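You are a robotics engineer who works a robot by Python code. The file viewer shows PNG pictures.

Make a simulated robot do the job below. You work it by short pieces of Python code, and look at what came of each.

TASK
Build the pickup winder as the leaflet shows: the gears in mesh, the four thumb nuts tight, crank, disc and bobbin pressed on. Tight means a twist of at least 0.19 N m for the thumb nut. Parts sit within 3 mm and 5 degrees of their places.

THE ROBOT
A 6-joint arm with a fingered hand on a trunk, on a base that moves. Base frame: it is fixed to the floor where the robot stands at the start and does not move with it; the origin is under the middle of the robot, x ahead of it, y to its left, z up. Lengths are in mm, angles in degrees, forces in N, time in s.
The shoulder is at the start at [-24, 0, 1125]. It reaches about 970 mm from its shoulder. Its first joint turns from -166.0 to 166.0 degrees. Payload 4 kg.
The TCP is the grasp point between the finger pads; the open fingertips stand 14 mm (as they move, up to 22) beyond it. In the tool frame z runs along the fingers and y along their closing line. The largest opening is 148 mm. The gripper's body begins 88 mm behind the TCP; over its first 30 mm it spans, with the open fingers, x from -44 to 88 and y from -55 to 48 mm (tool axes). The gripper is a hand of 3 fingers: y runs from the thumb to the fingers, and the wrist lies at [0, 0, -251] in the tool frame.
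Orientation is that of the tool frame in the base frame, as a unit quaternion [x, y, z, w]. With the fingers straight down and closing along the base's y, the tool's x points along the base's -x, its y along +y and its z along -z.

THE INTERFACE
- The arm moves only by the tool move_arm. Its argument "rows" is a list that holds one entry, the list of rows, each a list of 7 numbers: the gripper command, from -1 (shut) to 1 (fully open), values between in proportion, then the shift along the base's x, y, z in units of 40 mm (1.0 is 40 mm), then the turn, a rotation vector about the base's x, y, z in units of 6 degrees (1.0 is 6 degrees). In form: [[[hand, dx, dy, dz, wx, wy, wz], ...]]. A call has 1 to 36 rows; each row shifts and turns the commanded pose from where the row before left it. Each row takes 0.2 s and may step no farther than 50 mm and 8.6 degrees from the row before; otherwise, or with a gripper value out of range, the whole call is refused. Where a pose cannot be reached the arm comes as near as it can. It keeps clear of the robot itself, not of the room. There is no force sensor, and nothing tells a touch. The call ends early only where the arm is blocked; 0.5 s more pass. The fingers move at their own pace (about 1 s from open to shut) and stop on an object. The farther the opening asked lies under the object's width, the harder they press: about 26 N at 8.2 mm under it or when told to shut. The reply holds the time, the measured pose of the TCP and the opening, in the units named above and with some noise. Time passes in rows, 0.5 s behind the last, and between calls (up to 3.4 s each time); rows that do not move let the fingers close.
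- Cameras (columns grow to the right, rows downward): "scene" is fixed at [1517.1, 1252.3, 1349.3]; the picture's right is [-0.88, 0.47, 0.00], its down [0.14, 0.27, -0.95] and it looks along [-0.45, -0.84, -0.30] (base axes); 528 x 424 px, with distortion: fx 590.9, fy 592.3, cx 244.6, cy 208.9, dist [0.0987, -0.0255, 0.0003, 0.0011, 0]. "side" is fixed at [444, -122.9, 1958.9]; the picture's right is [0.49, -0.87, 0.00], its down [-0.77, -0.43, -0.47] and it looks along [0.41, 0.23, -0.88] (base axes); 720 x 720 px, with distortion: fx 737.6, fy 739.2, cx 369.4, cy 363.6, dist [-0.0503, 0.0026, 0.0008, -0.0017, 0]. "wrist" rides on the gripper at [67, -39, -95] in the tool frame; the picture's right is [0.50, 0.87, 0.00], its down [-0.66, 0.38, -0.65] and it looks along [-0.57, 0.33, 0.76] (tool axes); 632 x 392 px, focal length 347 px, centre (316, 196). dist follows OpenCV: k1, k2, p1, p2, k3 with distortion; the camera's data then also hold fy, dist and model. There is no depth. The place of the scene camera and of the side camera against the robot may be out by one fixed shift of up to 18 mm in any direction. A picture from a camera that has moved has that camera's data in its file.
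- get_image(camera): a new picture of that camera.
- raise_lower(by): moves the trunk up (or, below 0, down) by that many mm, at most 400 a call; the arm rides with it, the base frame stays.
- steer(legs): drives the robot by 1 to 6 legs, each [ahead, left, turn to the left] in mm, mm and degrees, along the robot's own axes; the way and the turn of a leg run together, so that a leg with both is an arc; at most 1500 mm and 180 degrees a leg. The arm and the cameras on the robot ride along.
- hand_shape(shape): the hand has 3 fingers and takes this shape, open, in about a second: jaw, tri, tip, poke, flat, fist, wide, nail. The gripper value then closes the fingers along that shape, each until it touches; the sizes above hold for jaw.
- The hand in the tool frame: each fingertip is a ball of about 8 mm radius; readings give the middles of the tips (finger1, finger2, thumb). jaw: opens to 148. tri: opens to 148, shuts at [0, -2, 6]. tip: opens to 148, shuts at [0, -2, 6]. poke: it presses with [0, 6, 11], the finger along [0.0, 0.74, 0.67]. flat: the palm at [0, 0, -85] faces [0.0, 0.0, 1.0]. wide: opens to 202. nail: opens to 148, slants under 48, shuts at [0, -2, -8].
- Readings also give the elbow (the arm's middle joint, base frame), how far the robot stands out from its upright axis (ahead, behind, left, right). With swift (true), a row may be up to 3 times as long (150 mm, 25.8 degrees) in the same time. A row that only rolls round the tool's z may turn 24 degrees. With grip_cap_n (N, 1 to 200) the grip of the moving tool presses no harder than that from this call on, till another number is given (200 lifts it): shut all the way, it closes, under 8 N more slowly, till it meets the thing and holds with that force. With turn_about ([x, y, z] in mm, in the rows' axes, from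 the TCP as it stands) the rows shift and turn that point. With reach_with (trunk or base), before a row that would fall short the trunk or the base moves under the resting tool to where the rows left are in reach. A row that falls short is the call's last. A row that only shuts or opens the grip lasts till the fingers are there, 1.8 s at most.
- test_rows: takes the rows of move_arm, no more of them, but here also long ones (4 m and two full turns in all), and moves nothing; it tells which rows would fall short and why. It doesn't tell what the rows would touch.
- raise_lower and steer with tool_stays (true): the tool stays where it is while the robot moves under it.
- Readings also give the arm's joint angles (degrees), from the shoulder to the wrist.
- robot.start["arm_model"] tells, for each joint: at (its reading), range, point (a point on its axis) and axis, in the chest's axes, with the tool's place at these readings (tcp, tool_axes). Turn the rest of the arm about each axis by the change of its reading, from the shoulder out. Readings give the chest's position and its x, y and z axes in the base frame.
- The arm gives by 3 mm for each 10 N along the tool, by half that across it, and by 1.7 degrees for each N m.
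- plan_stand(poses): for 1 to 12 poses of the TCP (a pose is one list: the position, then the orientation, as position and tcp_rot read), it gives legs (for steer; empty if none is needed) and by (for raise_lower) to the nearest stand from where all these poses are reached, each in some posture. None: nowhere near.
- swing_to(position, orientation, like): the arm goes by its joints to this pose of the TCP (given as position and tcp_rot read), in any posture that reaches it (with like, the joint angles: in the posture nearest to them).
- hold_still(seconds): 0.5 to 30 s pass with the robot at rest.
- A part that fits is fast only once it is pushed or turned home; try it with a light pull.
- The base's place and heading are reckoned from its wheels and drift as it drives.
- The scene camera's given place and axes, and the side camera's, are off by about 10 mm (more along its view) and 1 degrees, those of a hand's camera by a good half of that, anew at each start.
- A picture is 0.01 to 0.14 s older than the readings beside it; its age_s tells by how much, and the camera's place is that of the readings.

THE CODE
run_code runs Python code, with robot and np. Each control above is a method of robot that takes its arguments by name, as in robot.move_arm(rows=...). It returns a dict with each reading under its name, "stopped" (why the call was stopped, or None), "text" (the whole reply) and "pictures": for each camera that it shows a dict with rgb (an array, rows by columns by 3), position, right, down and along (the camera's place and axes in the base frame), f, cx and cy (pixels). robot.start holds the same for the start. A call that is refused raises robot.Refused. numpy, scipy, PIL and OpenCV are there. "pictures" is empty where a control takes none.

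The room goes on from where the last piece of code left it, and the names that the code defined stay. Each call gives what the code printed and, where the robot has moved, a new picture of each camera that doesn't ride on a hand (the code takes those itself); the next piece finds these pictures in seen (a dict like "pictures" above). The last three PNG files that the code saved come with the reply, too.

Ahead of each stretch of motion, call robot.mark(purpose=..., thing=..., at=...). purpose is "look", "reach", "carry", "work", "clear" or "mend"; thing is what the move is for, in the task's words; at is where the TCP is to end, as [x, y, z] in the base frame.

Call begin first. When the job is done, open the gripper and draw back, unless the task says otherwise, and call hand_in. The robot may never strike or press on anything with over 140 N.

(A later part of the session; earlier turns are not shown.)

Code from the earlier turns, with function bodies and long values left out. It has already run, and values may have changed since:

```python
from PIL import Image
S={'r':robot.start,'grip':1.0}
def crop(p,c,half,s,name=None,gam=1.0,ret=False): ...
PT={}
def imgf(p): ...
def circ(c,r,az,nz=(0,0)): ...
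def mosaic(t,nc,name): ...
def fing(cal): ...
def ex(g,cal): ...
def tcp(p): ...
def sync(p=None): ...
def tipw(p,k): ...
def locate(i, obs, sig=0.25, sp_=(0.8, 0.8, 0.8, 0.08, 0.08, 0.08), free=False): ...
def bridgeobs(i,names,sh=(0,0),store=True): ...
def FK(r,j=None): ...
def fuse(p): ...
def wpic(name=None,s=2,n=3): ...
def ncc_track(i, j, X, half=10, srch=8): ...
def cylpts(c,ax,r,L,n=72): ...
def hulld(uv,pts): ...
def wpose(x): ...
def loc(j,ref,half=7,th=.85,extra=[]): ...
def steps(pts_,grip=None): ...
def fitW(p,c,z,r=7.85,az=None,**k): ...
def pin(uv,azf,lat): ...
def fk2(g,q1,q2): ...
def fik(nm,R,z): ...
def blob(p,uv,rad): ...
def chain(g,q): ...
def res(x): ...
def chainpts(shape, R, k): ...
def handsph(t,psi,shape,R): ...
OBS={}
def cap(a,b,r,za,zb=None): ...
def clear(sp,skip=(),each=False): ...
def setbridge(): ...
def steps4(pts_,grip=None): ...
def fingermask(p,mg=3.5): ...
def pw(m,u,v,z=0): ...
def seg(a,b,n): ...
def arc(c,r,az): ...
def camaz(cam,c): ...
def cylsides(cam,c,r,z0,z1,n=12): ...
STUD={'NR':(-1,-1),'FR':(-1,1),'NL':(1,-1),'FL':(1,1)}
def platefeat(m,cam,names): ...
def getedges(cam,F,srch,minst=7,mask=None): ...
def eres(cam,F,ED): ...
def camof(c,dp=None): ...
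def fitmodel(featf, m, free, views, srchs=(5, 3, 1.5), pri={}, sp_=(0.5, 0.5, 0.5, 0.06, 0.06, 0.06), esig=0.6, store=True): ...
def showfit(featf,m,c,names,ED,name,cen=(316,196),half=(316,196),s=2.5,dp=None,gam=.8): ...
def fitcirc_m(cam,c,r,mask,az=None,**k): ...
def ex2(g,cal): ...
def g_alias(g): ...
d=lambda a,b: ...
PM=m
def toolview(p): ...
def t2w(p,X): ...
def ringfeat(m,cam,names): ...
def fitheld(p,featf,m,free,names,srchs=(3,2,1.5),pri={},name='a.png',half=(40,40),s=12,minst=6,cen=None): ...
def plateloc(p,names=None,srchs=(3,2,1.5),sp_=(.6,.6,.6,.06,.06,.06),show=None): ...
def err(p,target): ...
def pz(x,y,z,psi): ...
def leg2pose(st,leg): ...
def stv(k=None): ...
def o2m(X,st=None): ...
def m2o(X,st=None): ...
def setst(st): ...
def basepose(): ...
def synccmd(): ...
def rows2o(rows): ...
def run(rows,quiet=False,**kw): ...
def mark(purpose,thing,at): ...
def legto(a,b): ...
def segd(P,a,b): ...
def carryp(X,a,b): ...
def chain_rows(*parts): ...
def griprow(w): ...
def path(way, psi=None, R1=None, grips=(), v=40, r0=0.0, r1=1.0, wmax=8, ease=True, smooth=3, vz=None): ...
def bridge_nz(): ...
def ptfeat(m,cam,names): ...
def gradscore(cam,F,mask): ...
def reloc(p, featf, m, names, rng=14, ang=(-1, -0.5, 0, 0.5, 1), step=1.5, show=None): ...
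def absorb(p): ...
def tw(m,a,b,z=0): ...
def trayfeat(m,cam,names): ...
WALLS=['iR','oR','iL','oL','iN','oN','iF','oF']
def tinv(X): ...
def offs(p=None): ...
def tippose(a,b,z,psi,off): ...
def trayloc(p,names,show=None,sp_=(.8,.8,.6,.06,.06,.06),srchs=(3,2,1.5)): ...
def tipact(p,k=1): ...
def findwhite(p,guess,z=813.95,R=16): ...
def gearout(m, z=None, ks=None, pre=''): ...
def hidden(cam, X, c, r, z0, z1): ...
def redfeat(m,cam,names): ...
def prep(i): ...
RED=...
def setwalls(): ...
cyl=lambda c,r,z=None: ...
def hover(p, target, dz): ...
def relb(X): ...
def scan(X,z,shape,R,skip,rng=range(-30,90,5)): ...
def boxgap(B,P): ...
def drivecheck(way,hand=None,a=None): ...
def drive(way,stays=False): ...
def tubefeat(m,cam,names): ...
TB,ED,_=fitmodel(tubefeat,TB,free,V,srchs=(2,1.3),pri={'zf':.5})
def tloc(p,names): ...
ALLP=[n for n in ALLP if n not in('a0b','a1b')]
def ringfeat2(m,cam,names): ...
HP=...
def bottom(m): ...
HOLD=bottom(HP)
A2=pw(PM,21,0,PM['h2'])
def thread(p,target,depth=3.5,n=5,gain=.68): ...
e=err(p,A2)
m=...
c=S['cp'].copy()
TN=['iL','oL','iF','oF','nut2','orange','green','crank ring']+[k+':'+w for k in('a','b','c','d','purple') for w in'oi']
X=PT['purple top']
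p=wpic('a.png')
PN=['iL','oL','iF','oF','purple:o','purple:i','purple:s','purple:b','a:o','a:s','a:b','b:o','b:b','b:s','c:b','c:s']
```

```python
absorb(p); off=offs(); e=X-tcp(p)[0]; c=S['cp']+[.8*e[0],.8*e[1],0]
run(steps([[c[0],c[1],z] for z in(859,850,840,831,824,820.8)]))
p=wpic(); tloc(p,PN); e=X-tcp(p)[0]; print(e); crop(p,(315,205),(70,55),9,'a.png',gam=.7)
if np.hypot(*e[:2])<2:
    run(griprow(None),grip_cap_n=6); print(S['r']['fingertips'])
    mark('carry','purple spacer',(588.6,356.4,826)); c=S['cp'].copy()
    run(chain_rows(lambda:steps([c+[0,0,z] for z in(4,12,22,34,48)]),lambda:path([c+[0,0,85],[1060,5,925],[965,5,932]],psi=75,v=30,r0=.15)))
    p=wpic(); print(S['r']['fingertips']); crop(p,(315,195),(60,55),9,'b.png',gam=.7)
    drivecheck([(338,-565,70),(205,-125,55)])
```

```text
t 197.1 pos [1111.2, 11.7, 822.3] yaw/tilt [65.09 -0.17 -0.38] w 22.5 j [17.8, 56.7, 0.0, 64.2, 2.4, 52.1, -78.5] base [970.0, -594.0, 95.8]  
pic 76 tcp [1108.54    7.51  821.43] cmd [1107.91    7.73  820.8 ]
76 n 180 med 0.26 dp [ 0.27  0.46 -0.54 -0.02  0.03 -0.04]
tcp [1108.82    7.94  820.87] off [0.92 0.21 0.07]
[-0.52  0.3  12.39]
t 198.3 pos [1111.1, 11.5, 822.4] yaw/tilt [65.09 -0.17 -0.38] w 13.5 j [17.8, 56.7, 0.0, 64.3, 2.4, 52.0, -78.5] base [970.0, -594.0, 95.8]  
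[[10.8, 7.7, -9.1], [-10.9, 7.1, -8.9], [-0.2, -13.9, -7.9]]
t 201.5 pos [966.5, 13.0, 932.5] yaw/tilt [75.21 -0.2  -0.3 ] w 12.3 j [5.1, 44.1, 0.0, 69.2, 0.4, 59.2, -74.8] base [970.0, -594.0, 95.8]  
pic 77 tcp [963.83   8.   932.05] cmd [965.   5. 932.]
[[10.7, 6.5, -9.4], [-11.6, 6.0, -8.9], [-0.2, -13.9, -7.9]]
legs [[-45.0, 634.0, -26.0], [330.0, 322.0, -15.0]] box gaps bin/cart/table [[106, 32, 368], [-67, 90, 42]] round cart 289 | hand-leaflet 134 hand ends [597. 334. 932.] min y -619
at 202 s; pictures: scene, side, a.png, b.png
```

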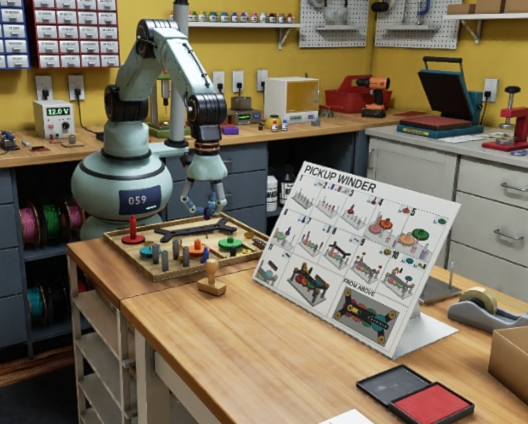

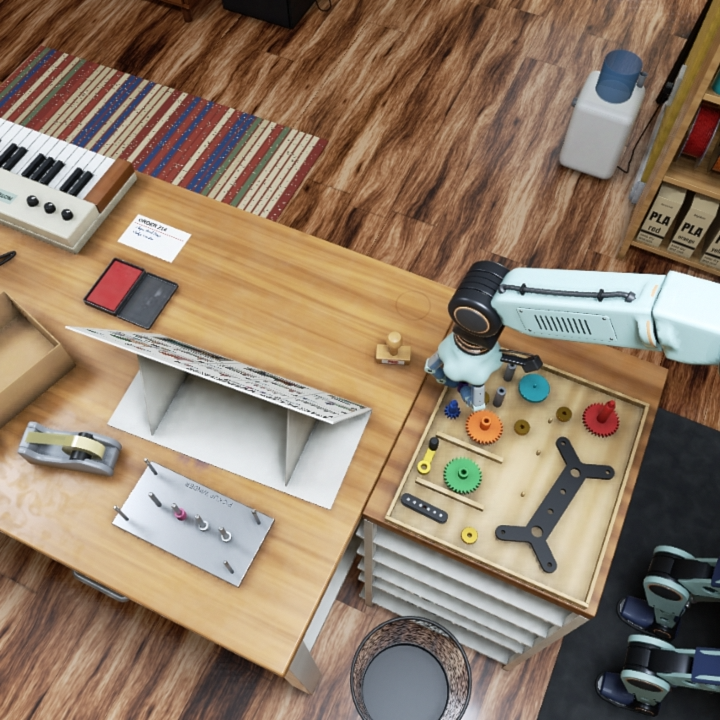

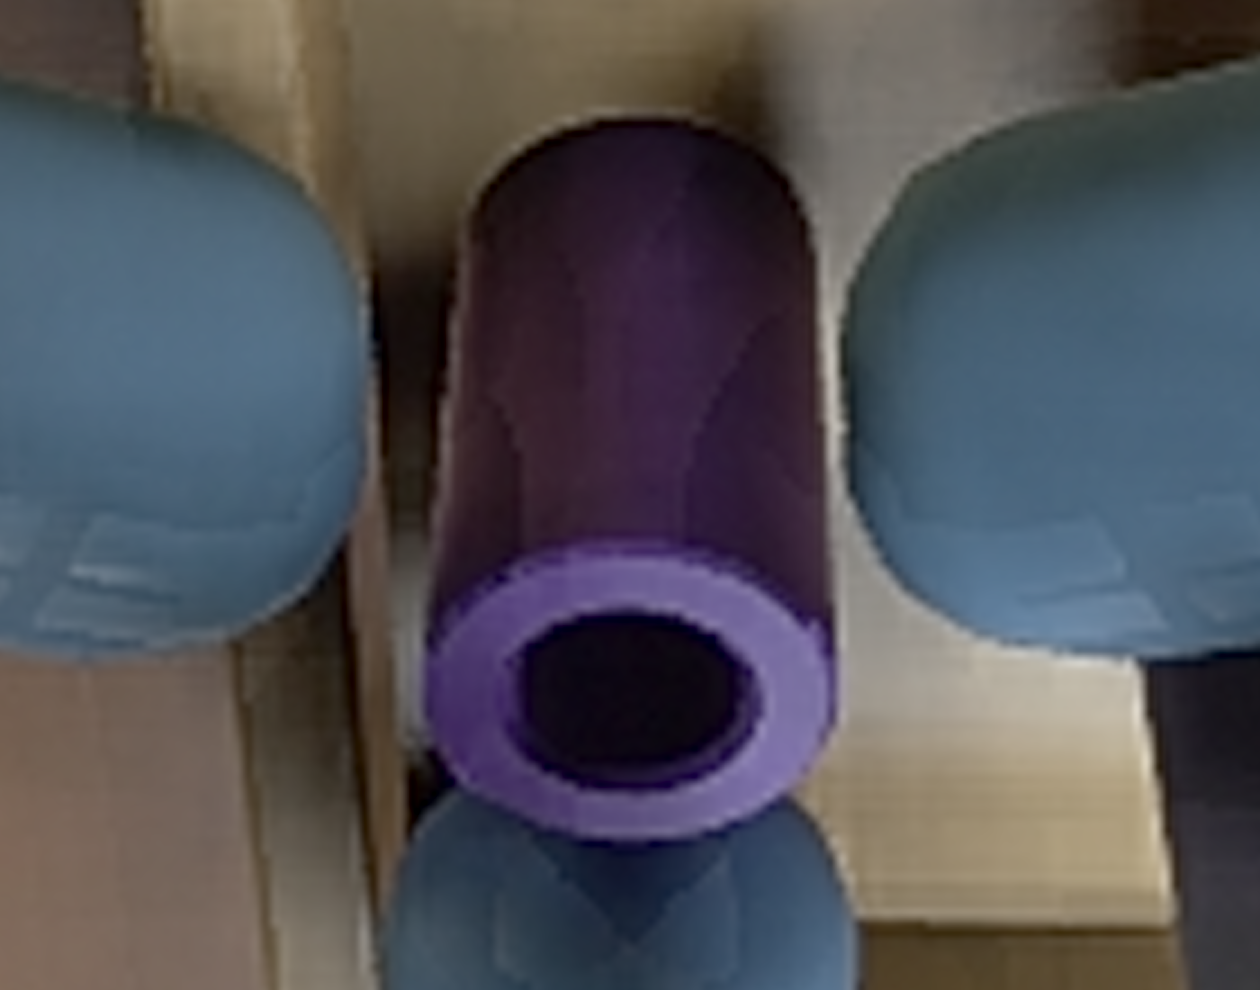

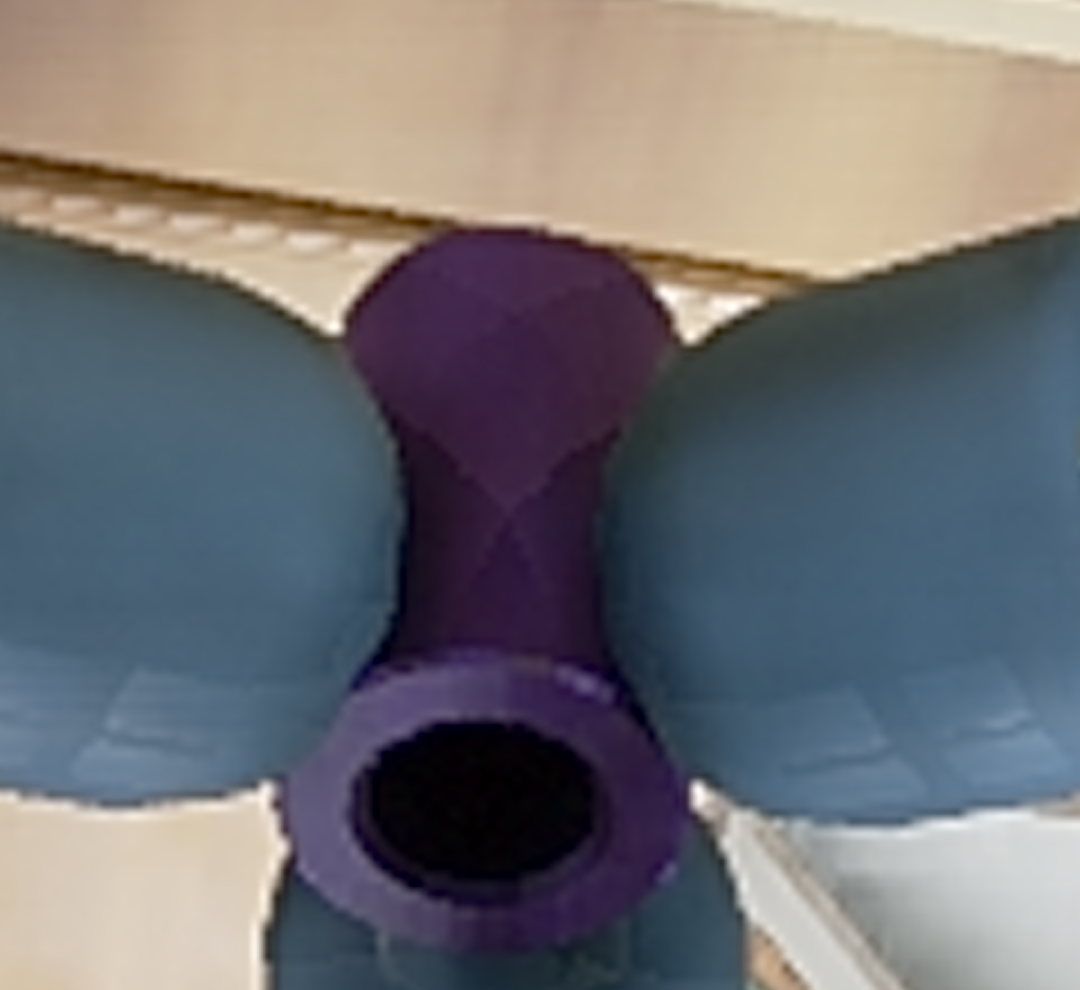

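```python
drive([(338,-567,70),(200,-130,55)])
p=wpic()
ALLP=[n for n in ALLP if n not in('a2b',)]
reloc(p,platefeat,PM,ALLP,rng=12,show='a.png')
HU=dict(x=1.5,y=-.8,z=12.6,r=7.95,ri=4.35,H=27.2,tx=0,ty=0.03,ba=70,sl=6)
HU=fitheld(p,ringfeat2,HU,['x','y','z','tx','ty'],['topnear','topfar','bot','hole'],srchs=(4,3,2,1.5),pri={'z':.4,'tx':.06,'ty':.06},name='b.png',half=(32,45),s=11); print(HU,bottom(HU))
```

```text
legs [[-47.0, 634.0, -26.0], [325.0, 325.0, -15.0]] box gaps bin/cart/table [[107, 32, 370], [-65, 92, 49]] round cart 290 | hand-leaflet 140 hand ends [592. 329. 932.] min y -620
t 210.5 pos [608.7, 332.3, 932.2] yaw/tilt [35.02 -0.22 -0.07] w 12.3 j [5.2, 44.2, 0.0, 69.2, 0.5, 59.3, -74.9] base [216.1, -132.8, 55.4]  
base [ 214.08 -137.19   55.37] cp [606.89 327.73 932.2 ] psi cmd [35. -0. -0.]
pic 78 tcp [606.07 327.7  931.76] cmd [606.89 327.73 932.2 ]
78 n 195 med 0.19 dp [ 1.25  0.51 -0.44 -0.04  0.02  0.62]
78 n 191 med 0.22 dp [ 0.03  0.01 -0.48 -0.04  0.03  0.01]
st [-6.16 -0.66  0.1 ] base [ 210.17 -134.44   55.5 ] tcp [601.13 331.23 931.21] cmd [601.98 331.32 932.2 ]
held {'x': 1.22, 'y': -1.08, 'z': 13.4, 'tx': -0.0, 'ty': -0.01} n 53 med 0.16
{'x': np.float64(1.215828787371449), 'y': np.float64(-1.0832299651801756), 'z': np.float64(13.395706177028414), 'r': 7.95, 'ri': 4.35, 'H': 27.2, 'tx': np.float64(-0.003691137548451072), 'ty': np.float64(-0.012550882708139803), 'ba': 70, 'sl': 6} [  1.12  -1.42 -13.8 ]
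at 211 s; pictures: scene, side, a.png, b.png
```

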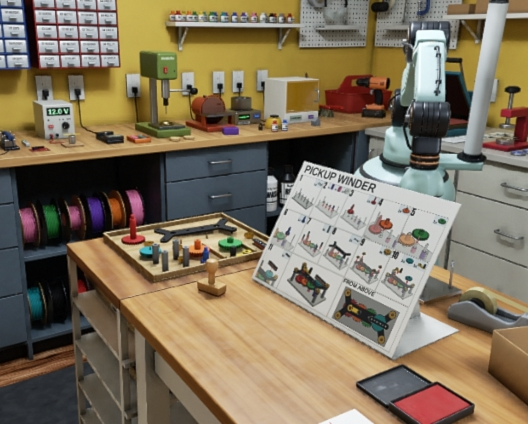

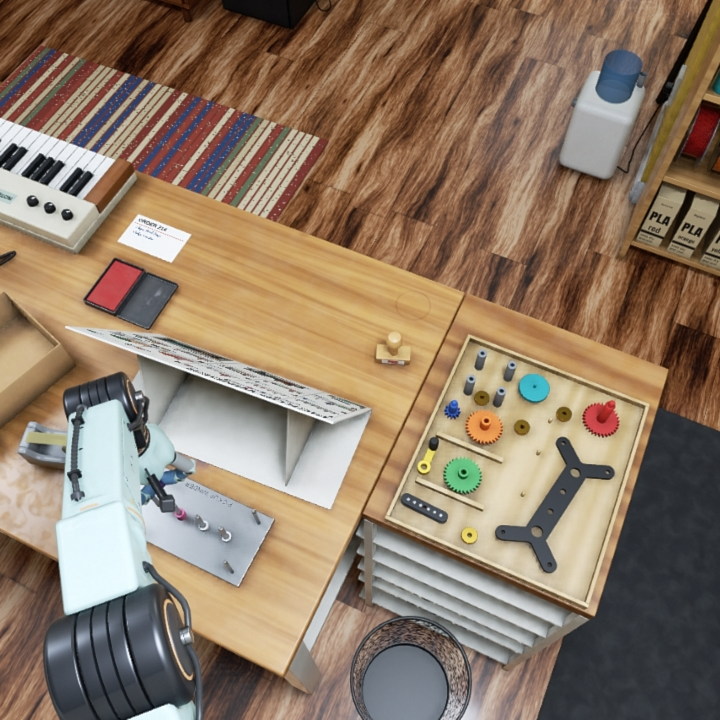

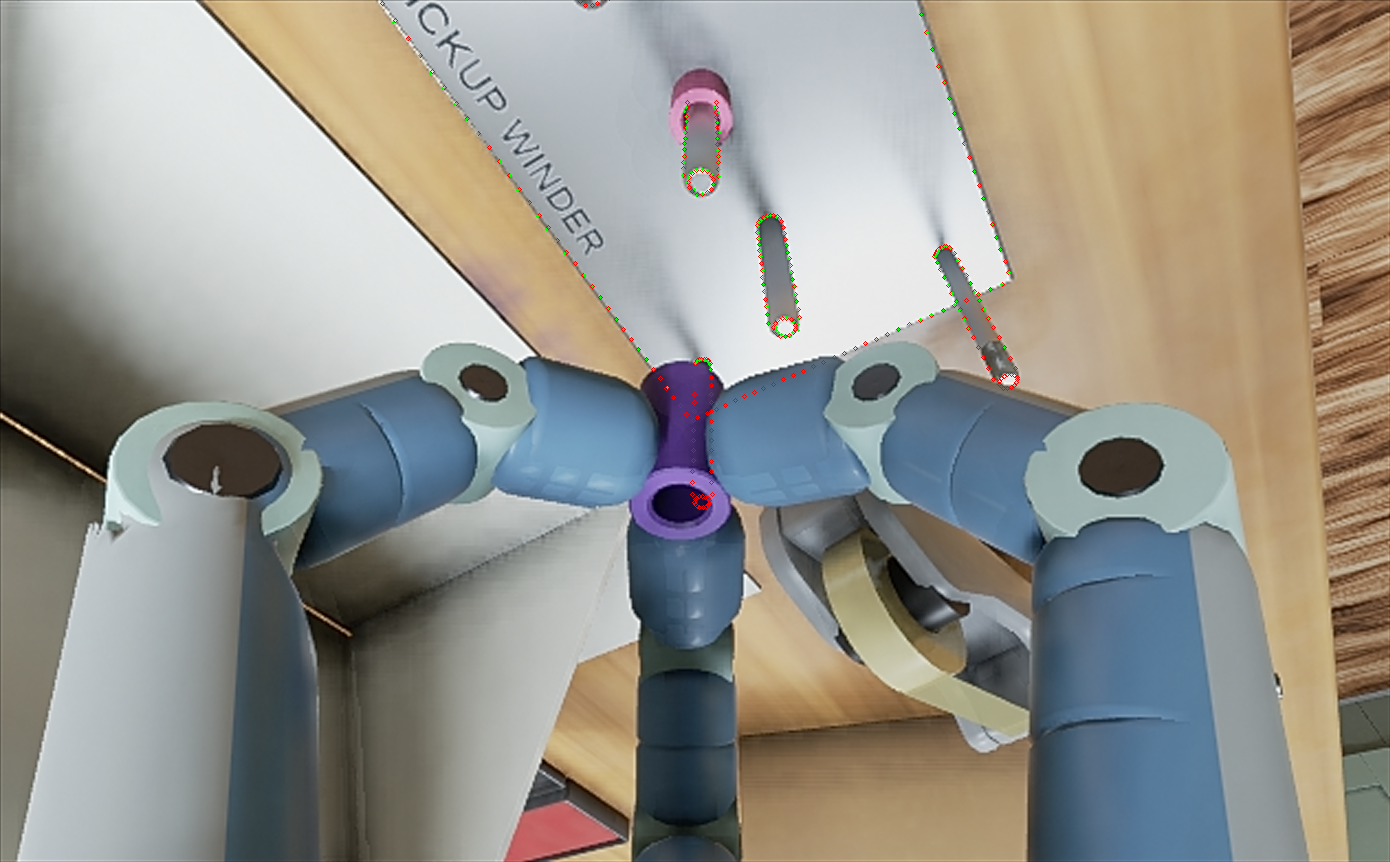

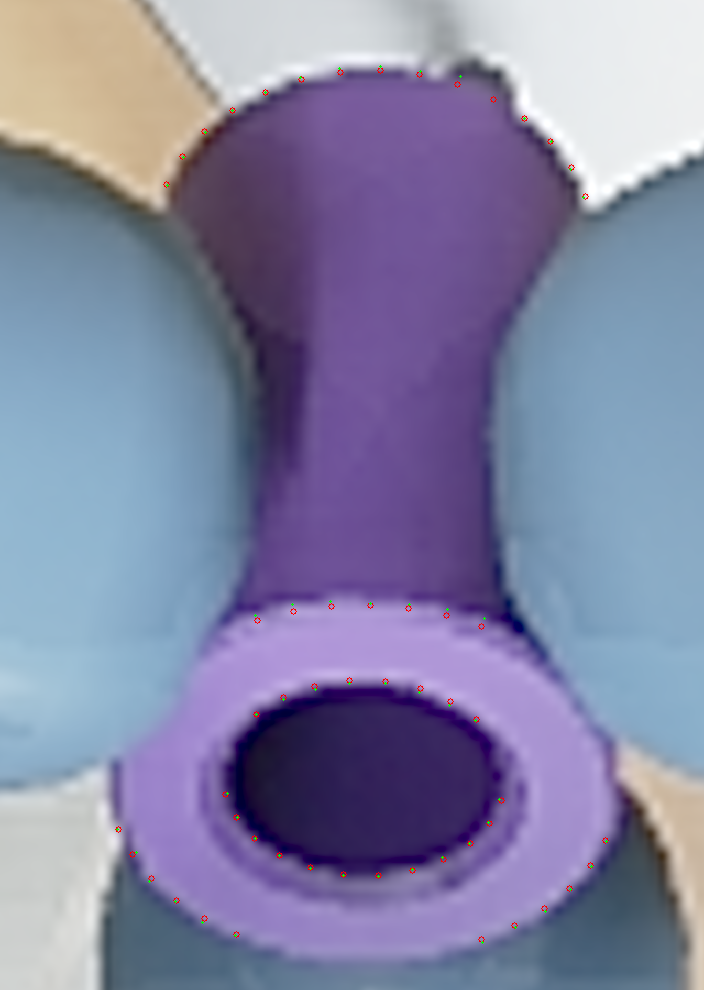

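```python
HOLD=bottom(HU); S['cp']=tcp(p)[0].copy()
for k in range(4): OBS['ax%d'%k]=[cyl(pw(PM,PM['u%d'%k],0,PM['h0']),4)]
for n,sg in STUD.items(): OBS['s'+n]=[cyl(pw(PM,sg[0]*PM['su'],sg[1]*PM['sv'],PM['hs']),3)]
A3=pw(PM,63,0,PM['h3'])
print(clear(handsph([A3[0],A3[1],825],48,'nail',19),('ax3',),each=True))
g=hover(p,A3,4.5); run(path([[g[0],g[1],g[2]+20],g],v=16,psi=48,r1=.7))
p=wpic(); plateloc(p); e=err(p,A3); crop(p,(314,190),(45,45),10,'a.png',gam=.6)
def seat(p,top,bot,H,featf,names,pri={'z':.4,'tx':.06,'ty':.06},v=11,depth=4.5,extra=0,ploc=None):
    ploc=ploc or plateloc
    thread(p,top,depth=depth)
    p=wpic(); ploc(p); e=err(p,top)
    m=fitheld(p,featf,H,['x','y','z','tx','ty'],names,pri=pri,name=None); d=bottom(m)-bottom(H); print('held moved',d)
    if e[2]>depth-1.5 and np.linalg.norm(d)<1.8:
        g=hover(p,bot,-extra); run(path([[S['cp'][0]+.5*e[0],S['cp'][1]+.5*e[1],g[2]]],v=v))
        p=wpic('b.png'); ploc(p); err(p,bot)
    else: print('NOT FREE'); Image.fromarray(p['rgb']).resize((1264,784),Image.LANCZOS).save('b.png')
    return p
if np.hypot(*e[:2])<3: p=seat(p,A3,pw(PM,63,0,0),HU,ringfeat2,['topnear','topfar','bot','hole'])
```

```text
{'ax2': np.float64(14.9), 'sFL': np.float64(18.0), 'sNL': np.float64(30.3), 'ax1': np.float64(41.3)}
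t 212.0 pos [594.5, 358.3, 884.4] yaw/tilt [47.65 -0.16 -0.2 ] w 12.3 j [2.7, 49.8, 0.0, 66.2, 0.1, 56.4, -85.0] base [216.0, -132.4, 55.4]  
pic 79 tcp [587.18 357.63 884.41] cmd [586.87 357.04 885.  ]
79 n 134 med 0.19 dp [ 0.22  0.26 -0.12 -0.01 -0.02  0.02]
tcp [587.4  357.88 884.28] to go [-0.66 -1.28 -3.78]
t 213.4 pos [594.0, 358.9, 876.9] yaw/tilt [47.65 -0.16 -0.2 ] w 12.4 j [2.7, 50.4, 0.0, 66.6, 0.1, 55.5, -85.0] base [216.0, -132.4, 55.4]  
pic 80 tcp [586.48 357.25 875.98] cmd [586.42 356.17 876.72]
80 n 126 med 0.28 dp [ 0.54  0.03 -0.05  0.01 -0.01  0.04]
tcp [586.98 357.3  875.94] to go [-0.24 -0.69  4.55]
held {'x': 0.92, 'y': -1.23, 'z': 13.73, 'tx': -0.01, 'ty': -0.02} n 54 med 0.16
held moved [-0.48 -0.31  0.33]
t 215.3 pos [591.7, 357.9, 826.3] yaw/tilt [47.65 -0.12 -0.3 ] w 12.2 j [2.6, 54.8, 0.0, 66.5, 0.1, 51.0, -84.9] base [216.1, -132.4, 55.4]  
pic 81 tcp [585.04 356.87 826.4 ] cmd [586.3  355.83 825.57]
81 n 101 med 0.19 dp [ 0.64  0.05 -0.09  0.03  0.02  0.07]
tcp [585.55 357.   826.35] to go [ 1.19 -0.4  -1.56]
at 215 s; pictures: scene, side, a.png, b.png
```

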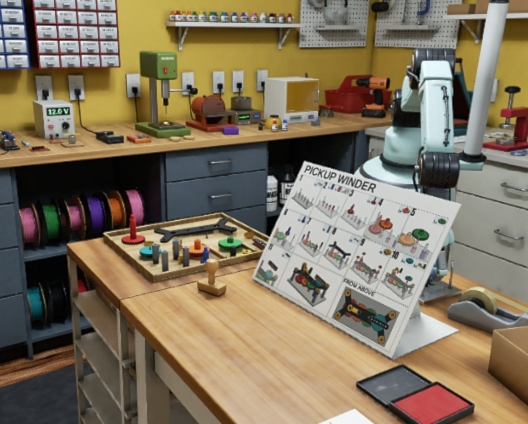

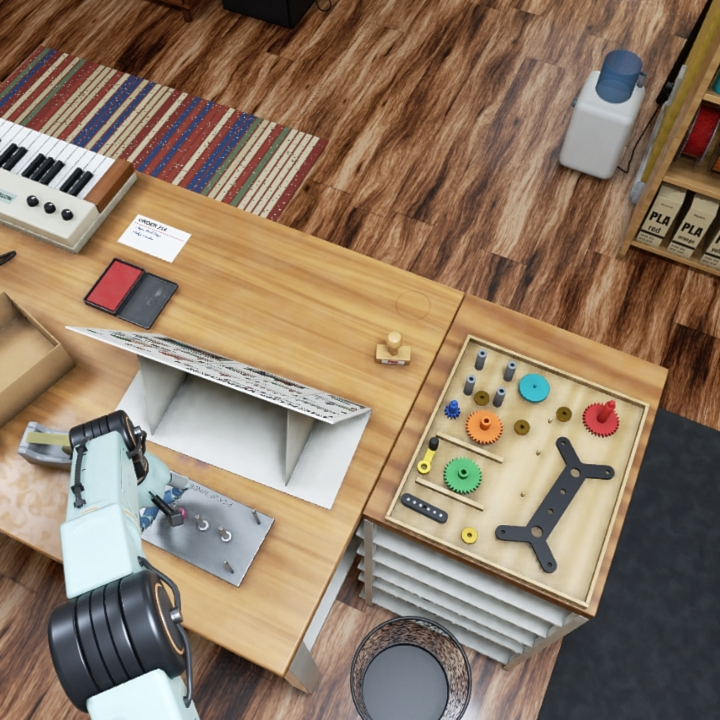

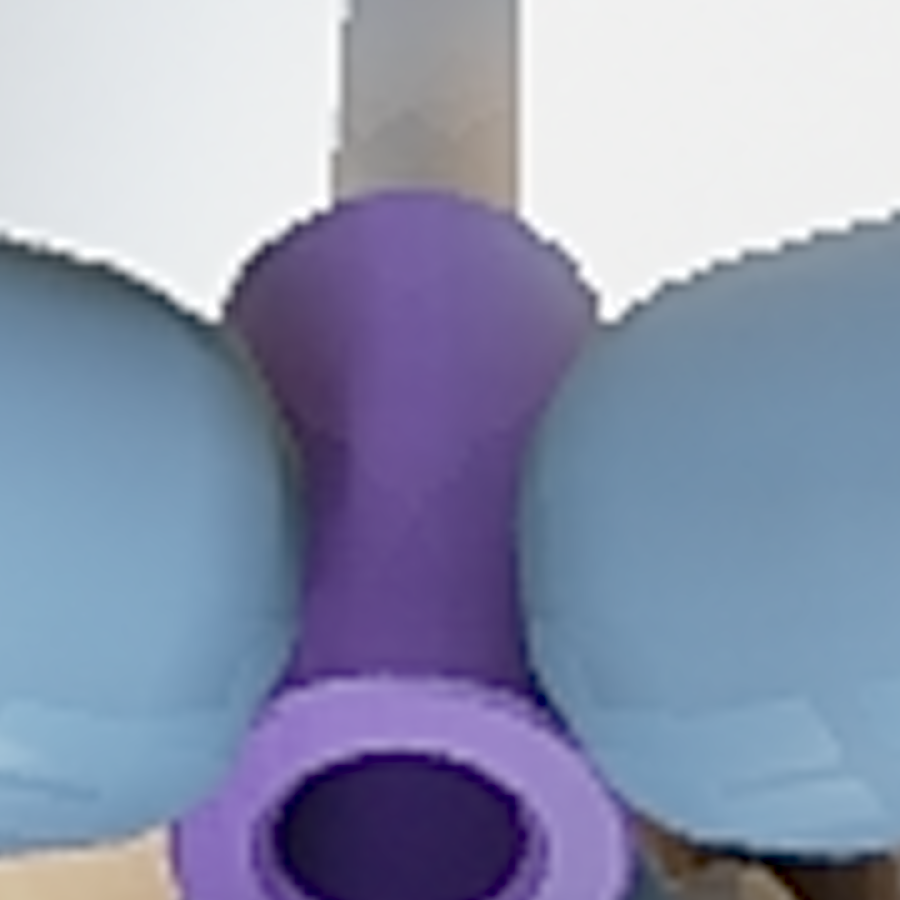

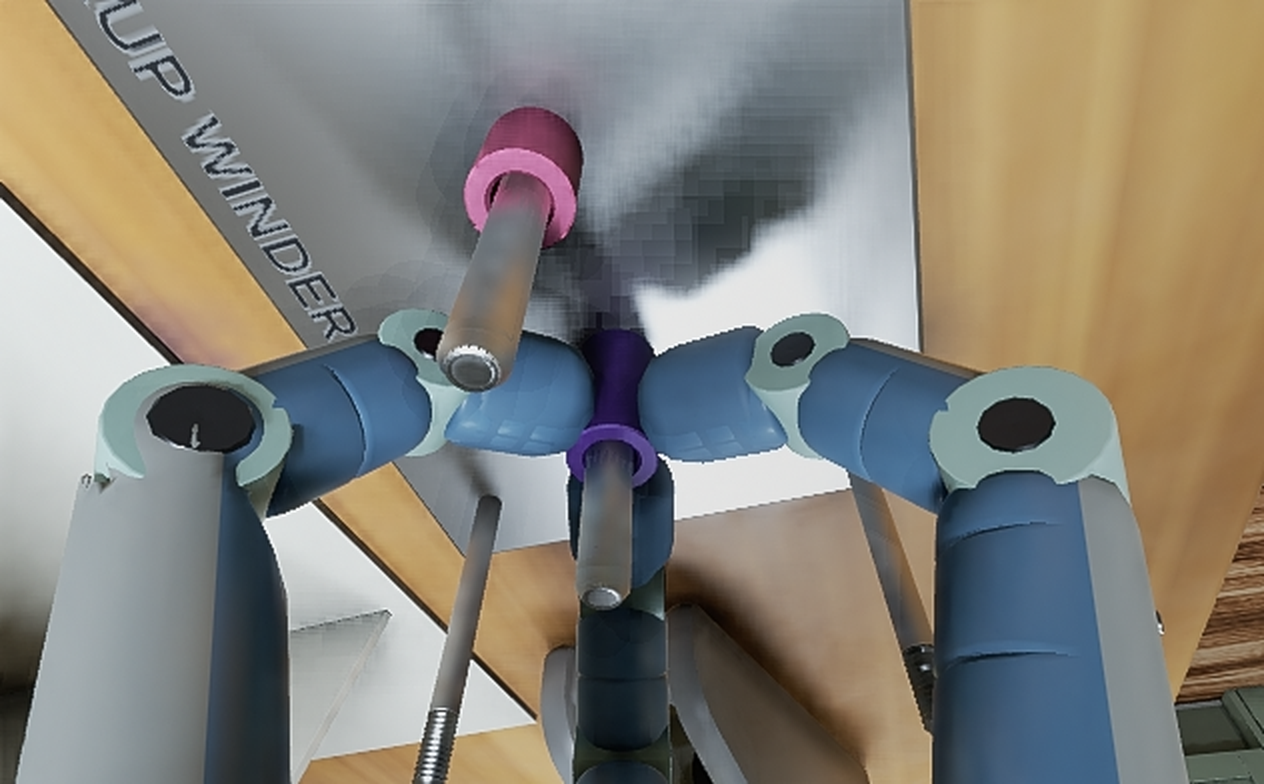

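```python
c=S['cp'].copy()
mark('clear','purple spacer',(592,345,925))
run(chain_rows(lambda:steps([c+[.8,0,-1]]),lambda:griprow(24),lambda:path([[c[0]+.8,c[1],885],[c[0]+.8,c[1],903],[592,345,925]],v=32)))
p=wpic('b.png'); plateloc(p)
mark('reach','red gear',(1086,-215,852))
drive([(245,-440,45),(565,-585,36)])
p=wpic()
def tray2(m,cam,names):
    F={}
    for n in names: F.update(redfeat(RED,cam,[n]) if n in('teeth','foot','shaft') else tubefeat(TB,cam,[n]))
    return F
reloc(p,tray2,{},WALLS+['bFR','bFL','bF','bs1','bs2','teeth','shaft','foot'],rng=10,show='a.png')
```

```text
t 217.7 pos [599.5, 346.6, 925.1] yaw/tilt [47.65 -0.06 -0.15] w 24.3 j [3.8, 45.3, 0.0, 68.2, 0.3, 58.8, -86.1] base [216.0, -132.4, 55.4]  
pic 82 tcp [591.99 345.07 924.16] cmd [592. 345. 925.]
82 n 158 med 0.26 dp [ 0.52  0.13 -0.13 -0.03 -0.01  0.05]
legs [[-213.0, -223.0, -10.0], [149.0, -318.0, -9.0]] box gaps bin/cart/table [[-71, 115, 75], [-32, 71, 140]] round cart 335 | hand-leaflet 91 hand ends [1085. -261.  925.] min y -585
t 223.4 pos [1097.1, -263.0, 924.7] yaw/tilt [28.02 -0.17 -0.28] w 24.3 j [3.7, 45.4, 0.0, 68.0, 0.2, 59.0, -86.1] base [573.9, -587.0, 35.9]  
base [ 568.73 -588.04   36.  ] cp [1091.38 -263.16  924.7 ] psi cmd [28.11 -0.   -0.  ]
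pic 83 tcp [1090.38 -263.89  924.93] cmd [1091.38 -263.16  924.7 ]
83 n 414 med 0.17 dp [ 0.47  0.84 -0.3  -0.02  0.01  0.09]
83 n 421 med 0.17 dp [ 0.   -0.03 -0.3  -0.01  0.01  0.  ]
st [-7.21  0.28  0.19] base [ 568.59 -587.45   36.09] tcp [1089.72 -262.53  924.6 ] cmd [1090.74 -261.75  924.7 ]
at 223 s; pictures: scene, side, b.png, a.png
```

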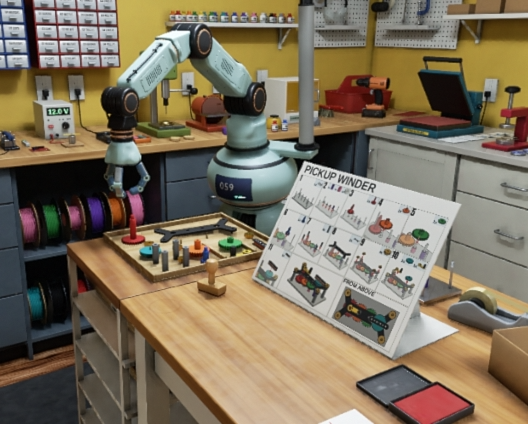

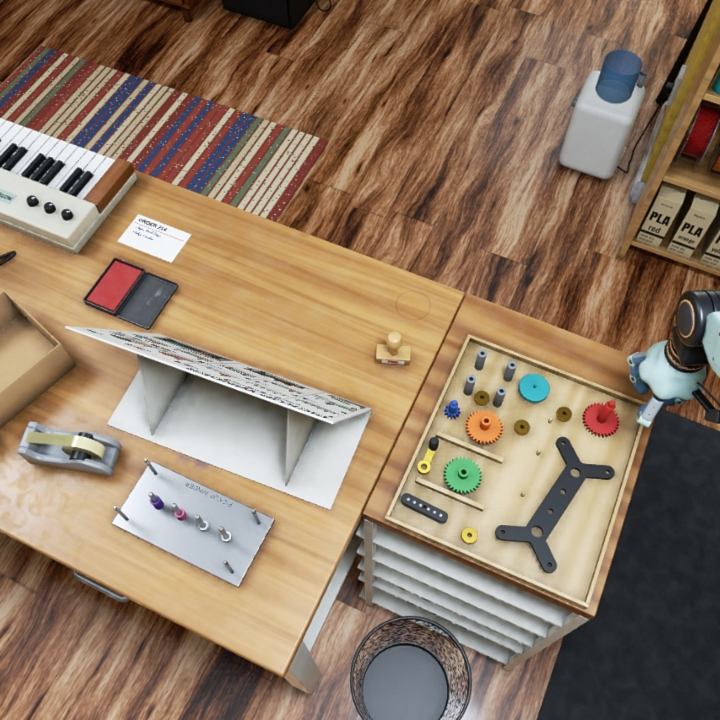

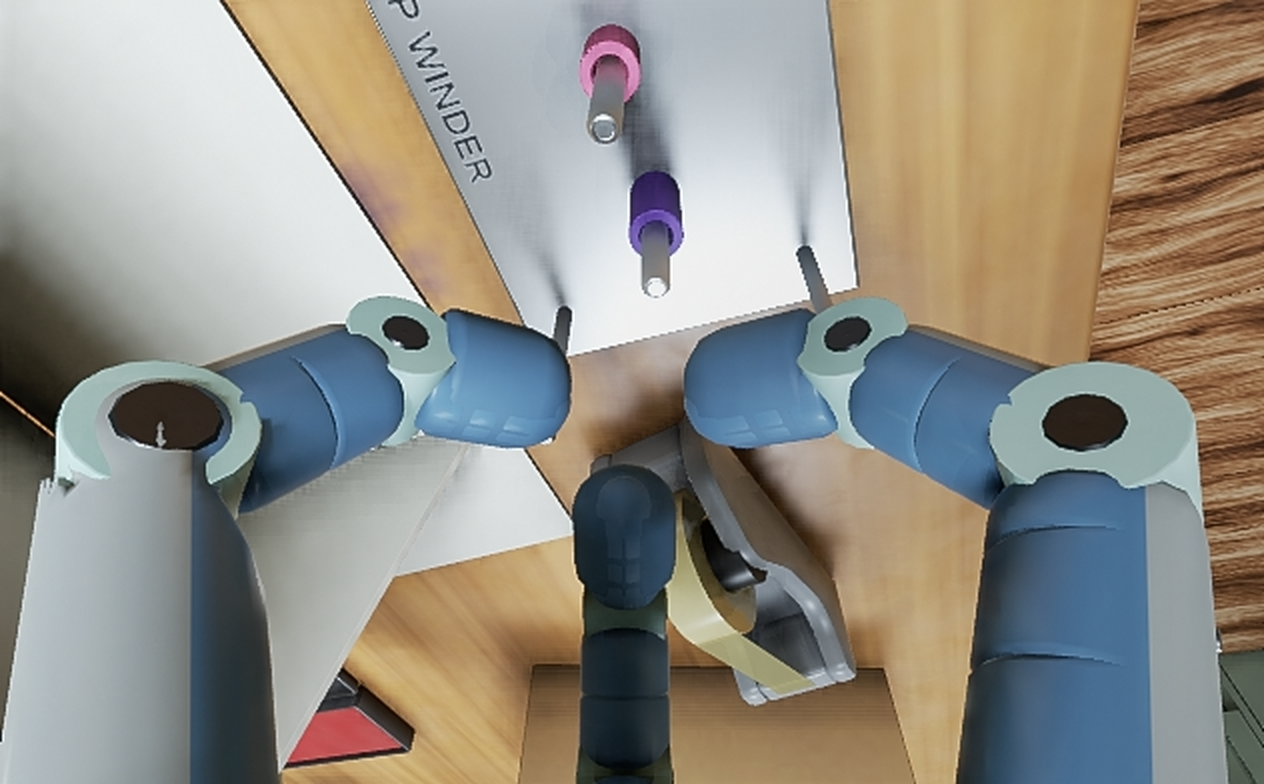

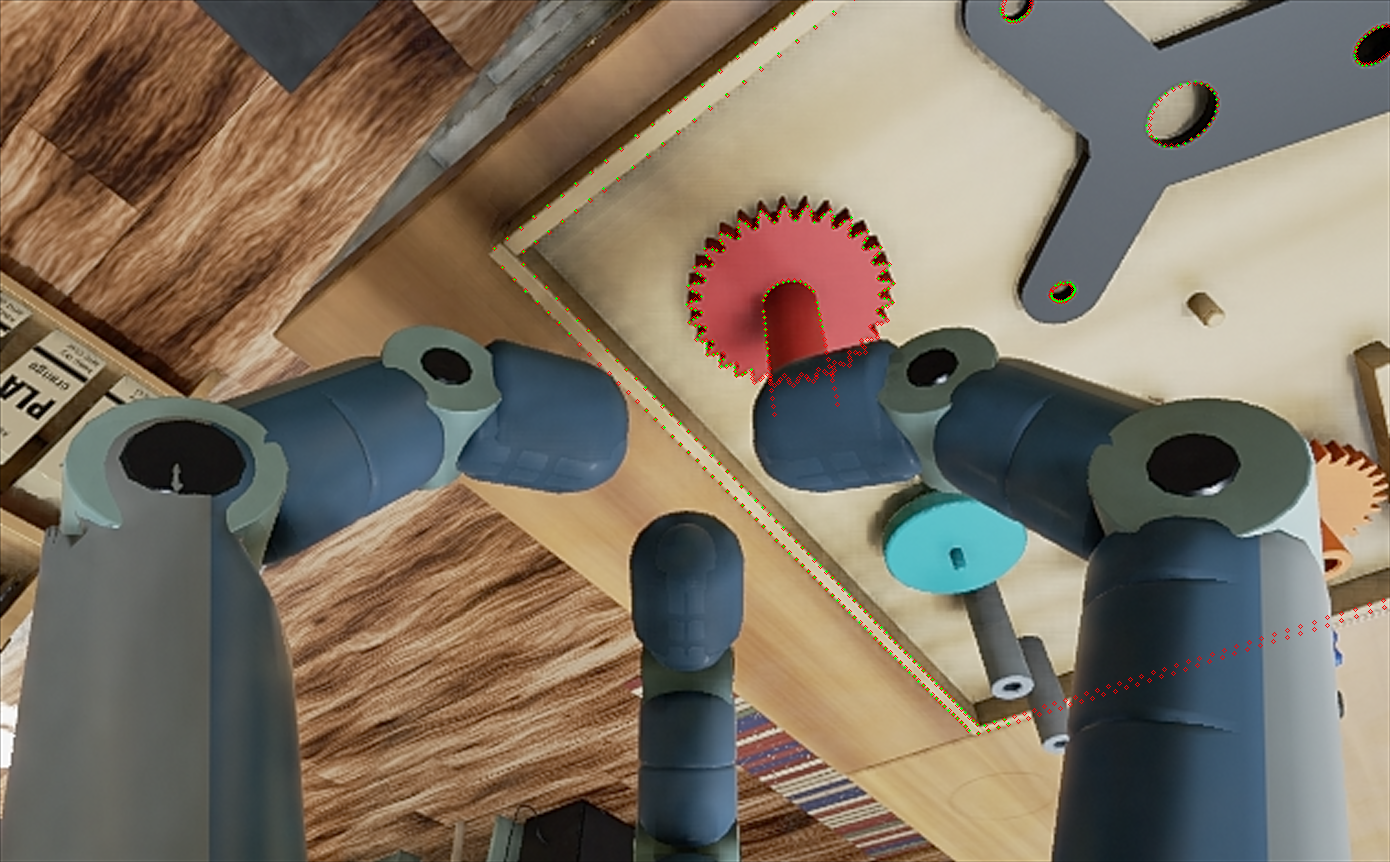

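```python
ALLP=[n for n in ALLP if n not in('a3b',)]
S['cp']=tcp(p)[0].copy(); X=np.array([RED['x'],RED['y'],0])
run(path([[X[0],X[1]-3,912],[X[0],X[1]-.5,897],[X[0],X[1]-.5,876]],v=20))
def t2loc(p,names): fitmodel(tray2,{},[],{p['id']:names},srchs=(3,2,1.3),sp_=(.9,.9,.6,.06,.06,.06)); print('tcp',tcp(p)[0],'off',offs(p))
RNM=['iR','oR','iF','oF','bFR','bFL','teeth','shaft','foot']
p=wpic(); t2loc(p,RNM); e=X-tcp(p)[0]; print(e)
c=S['cp']+[.7*e[0],.7*e[1],0]
if np.hypot(*e[:2])<3:
    run(steps([[c[0],c[1],z] for z in(872,865,858,853,851.5)]))
    p=wpic('a.png'); t2loc(p,RNM); e=X-tcp(p)[0]; print(e)
```

```text
t 225.0 pos [1093.2, -216.6, 875.4] yaw/tilt [28.02 -0.19 -0.17] w 24.3 j [0.0, 53.5, 0.0, 60.1, -0.3, 58.8, -82.1] base [574.2, -587.2, 35.9]  
pic 84 tcp [1086.72 -215.08  875.65] cmd [1086.02 -215.42  876.  ]
84 n 331 med 0.23 dp [ 0.62 -0.75 -0.47 -0.01  0.01  0.02]
tcp [1087.3  -215.83  875.17] off [ 1.28 -0.4  -0.83]
[  -1.28    0.9  -875.17]
t 226.1 pos [1093.3, -217.7, 851.4] yaw/tilt [28.02 -0.19 -0.17] w 24.3 j [0.1, 55.4, 0.0, 60.4, -0.3, 56.6, -82.1] base [574.2, -587.2, 35.9]  
pic 85 tcp [1086.36 -216.28  852.34] cmd [1085.12 -214.79  851.5 ]
85 n 262 med 0.28 dp [ 0.29 -0.6  -0.66 -0.01  0.02  0.03]
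tcp [1086.58 -216.88  851.65] off [ 1.46 -2.09  0.15]
[  -0.56    1.95 -851.65]
at 226 s; pictures: scene, side, a.png
```

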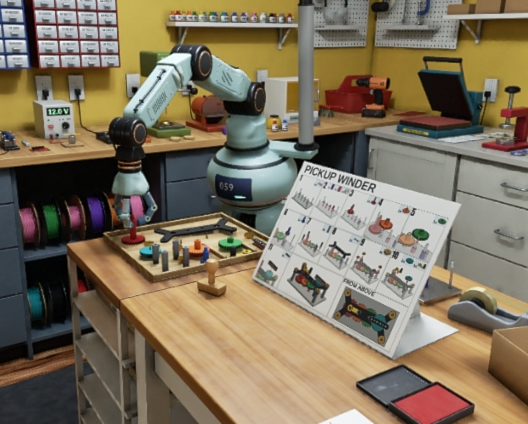

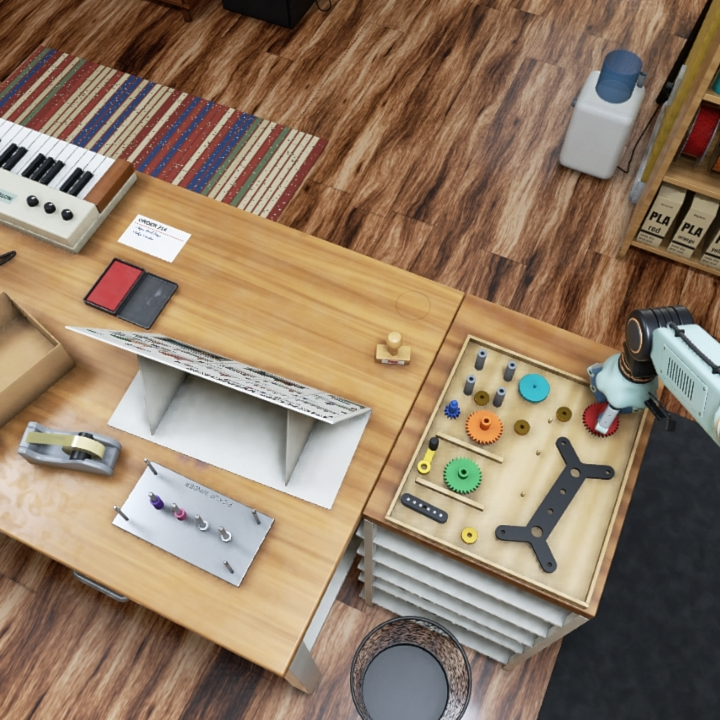

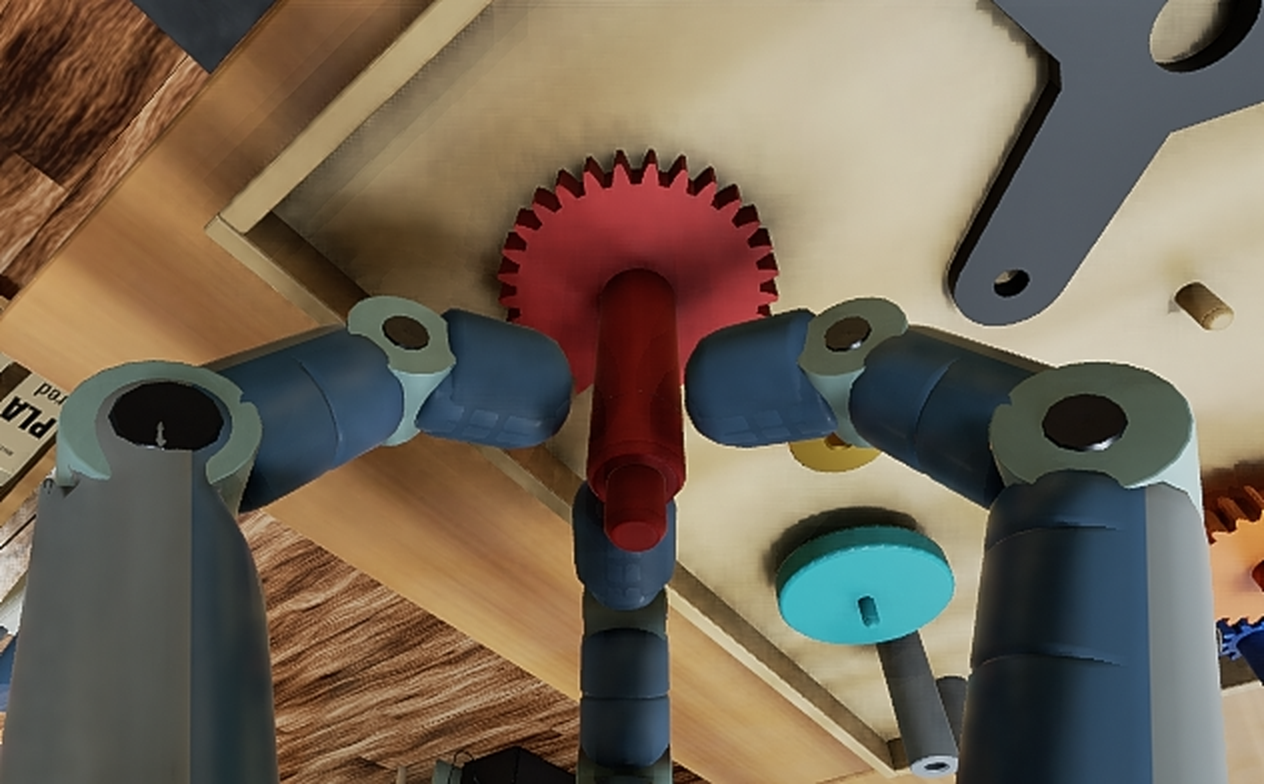

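```python
RED.update(h1=56.3,h2=68.,rp=5.,ch=1.2)
NM=['teeth','foot','shaft','pin','pinfoot','top','topfar']
RED,ED,_=fitmodel(redfeat,RED,['x','y','z','ph','ra','rf','wf','wa','rs','h1','h2','rp','ch'],{42:NM,43:NM,48:['teeth'],83:['teeth','foot'],84:['teeth','foot','top','topfar'],85:NM},srchs=(2,1.5,1.2),store=False)
print({k:round(float(v),2) for k,v in RED.items()})
showfit(redfeat,RED,85,NM,ED[85],'b.png',(318,175),(85,110),5)
run(chain_rows(lambda:steps([S['cp']+[-.6,.8,0]]),lambda:griprow(None)),grip_cap_n=12); print(S['r']['fingertips'])
mark('carry','red gear',(598.8,230.9,865)); c=S['cp'].copy()
run(chain_rows(lambda:steps([c+[0,0,z] for z in(3,9,18,30)]),lambda:path([c+[0,0,70],[1060,-225,950],[1040,-235,958]],v=28)))
p=wpic('a.png'); print(S['r']['fingertips'])
drivecheck([(268,-470,42),(238,-262,50)])
```

```text
42 n 227 med 0.17 dp [-0.04  0.05  0.09  0.01 -0.01  0.01]
43 n 197 med 0.17 dp [ 0.31  0.19 -0.14  0.01  0.01 -0.02]
48 n 77 med 0.16 dp [-0.43  0.22  0.1   0.01  0.    0.03]
83 n 138 med 0.14 dp [-0.11  0.17 -0.02  0.01  0.    0.  ]
84 n 183 med 0.14 dp [ 0.32 -0.37  0.15 -0.   -0.01 -0.01]
85 n 129 med 0.10 dp [-0.05 -0.27 -0.17 -0.01  0.   -0.01]
{'x': 1086.11, 'y': -213.94, 'z': 813.36, 'N': 30.0, 'ra': 31.89, 'rf': 27.65, 'wf': 2.06, 'wa': 0.81, 'ph': 5.36, 'rs': 8.27, 'h1': 56.05, 'h2': 67.1, 'rp': 4.82, 'ch': 1.07}
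t 227.4 pos [1093.9, -217.0, 852.3] yaw/tilt [28.02 -0.19 -0.17] w 14.4 j [0.0, 55.5, 0.0, 60.2, -0.3, 56.7, -82.1] base [574.2, -587.2, 35.9]  
[[12.9, 6.7, -9.5], [-12.4, 6.0, -9.0], [-0.3, -12.2, -9.3]]
t 229.6 pos [1045.3, -236.7, 956.4] yaw/tilt [28.02 -0.14 -0.39] w 13.6 j [-1.1, 38.7, 0.0, 75.5, -0.5, 58.1, -80.9] base [574.2, -587.2, 35.9]  
pic 86 tcp [1038.89 -235.33  956.07] cmd [1040. -235.  958.]
[[12.9, 6.7, -9.5], [-12.4, 6.0, -9.0], [-0.3, -12.2, -9.3]]
legs [[-160.0, 281.0, 6.0], [129.0, 166.0, 8.0]] box gaps bin/cart/table [[-26, 91, 142], [-30, 108, 136]] round cart 347 | hand-leaflet 116 hand ends [610. 194. 958.] min y -588
at 230 s; pictures: scene, side, b.png, a.png
```

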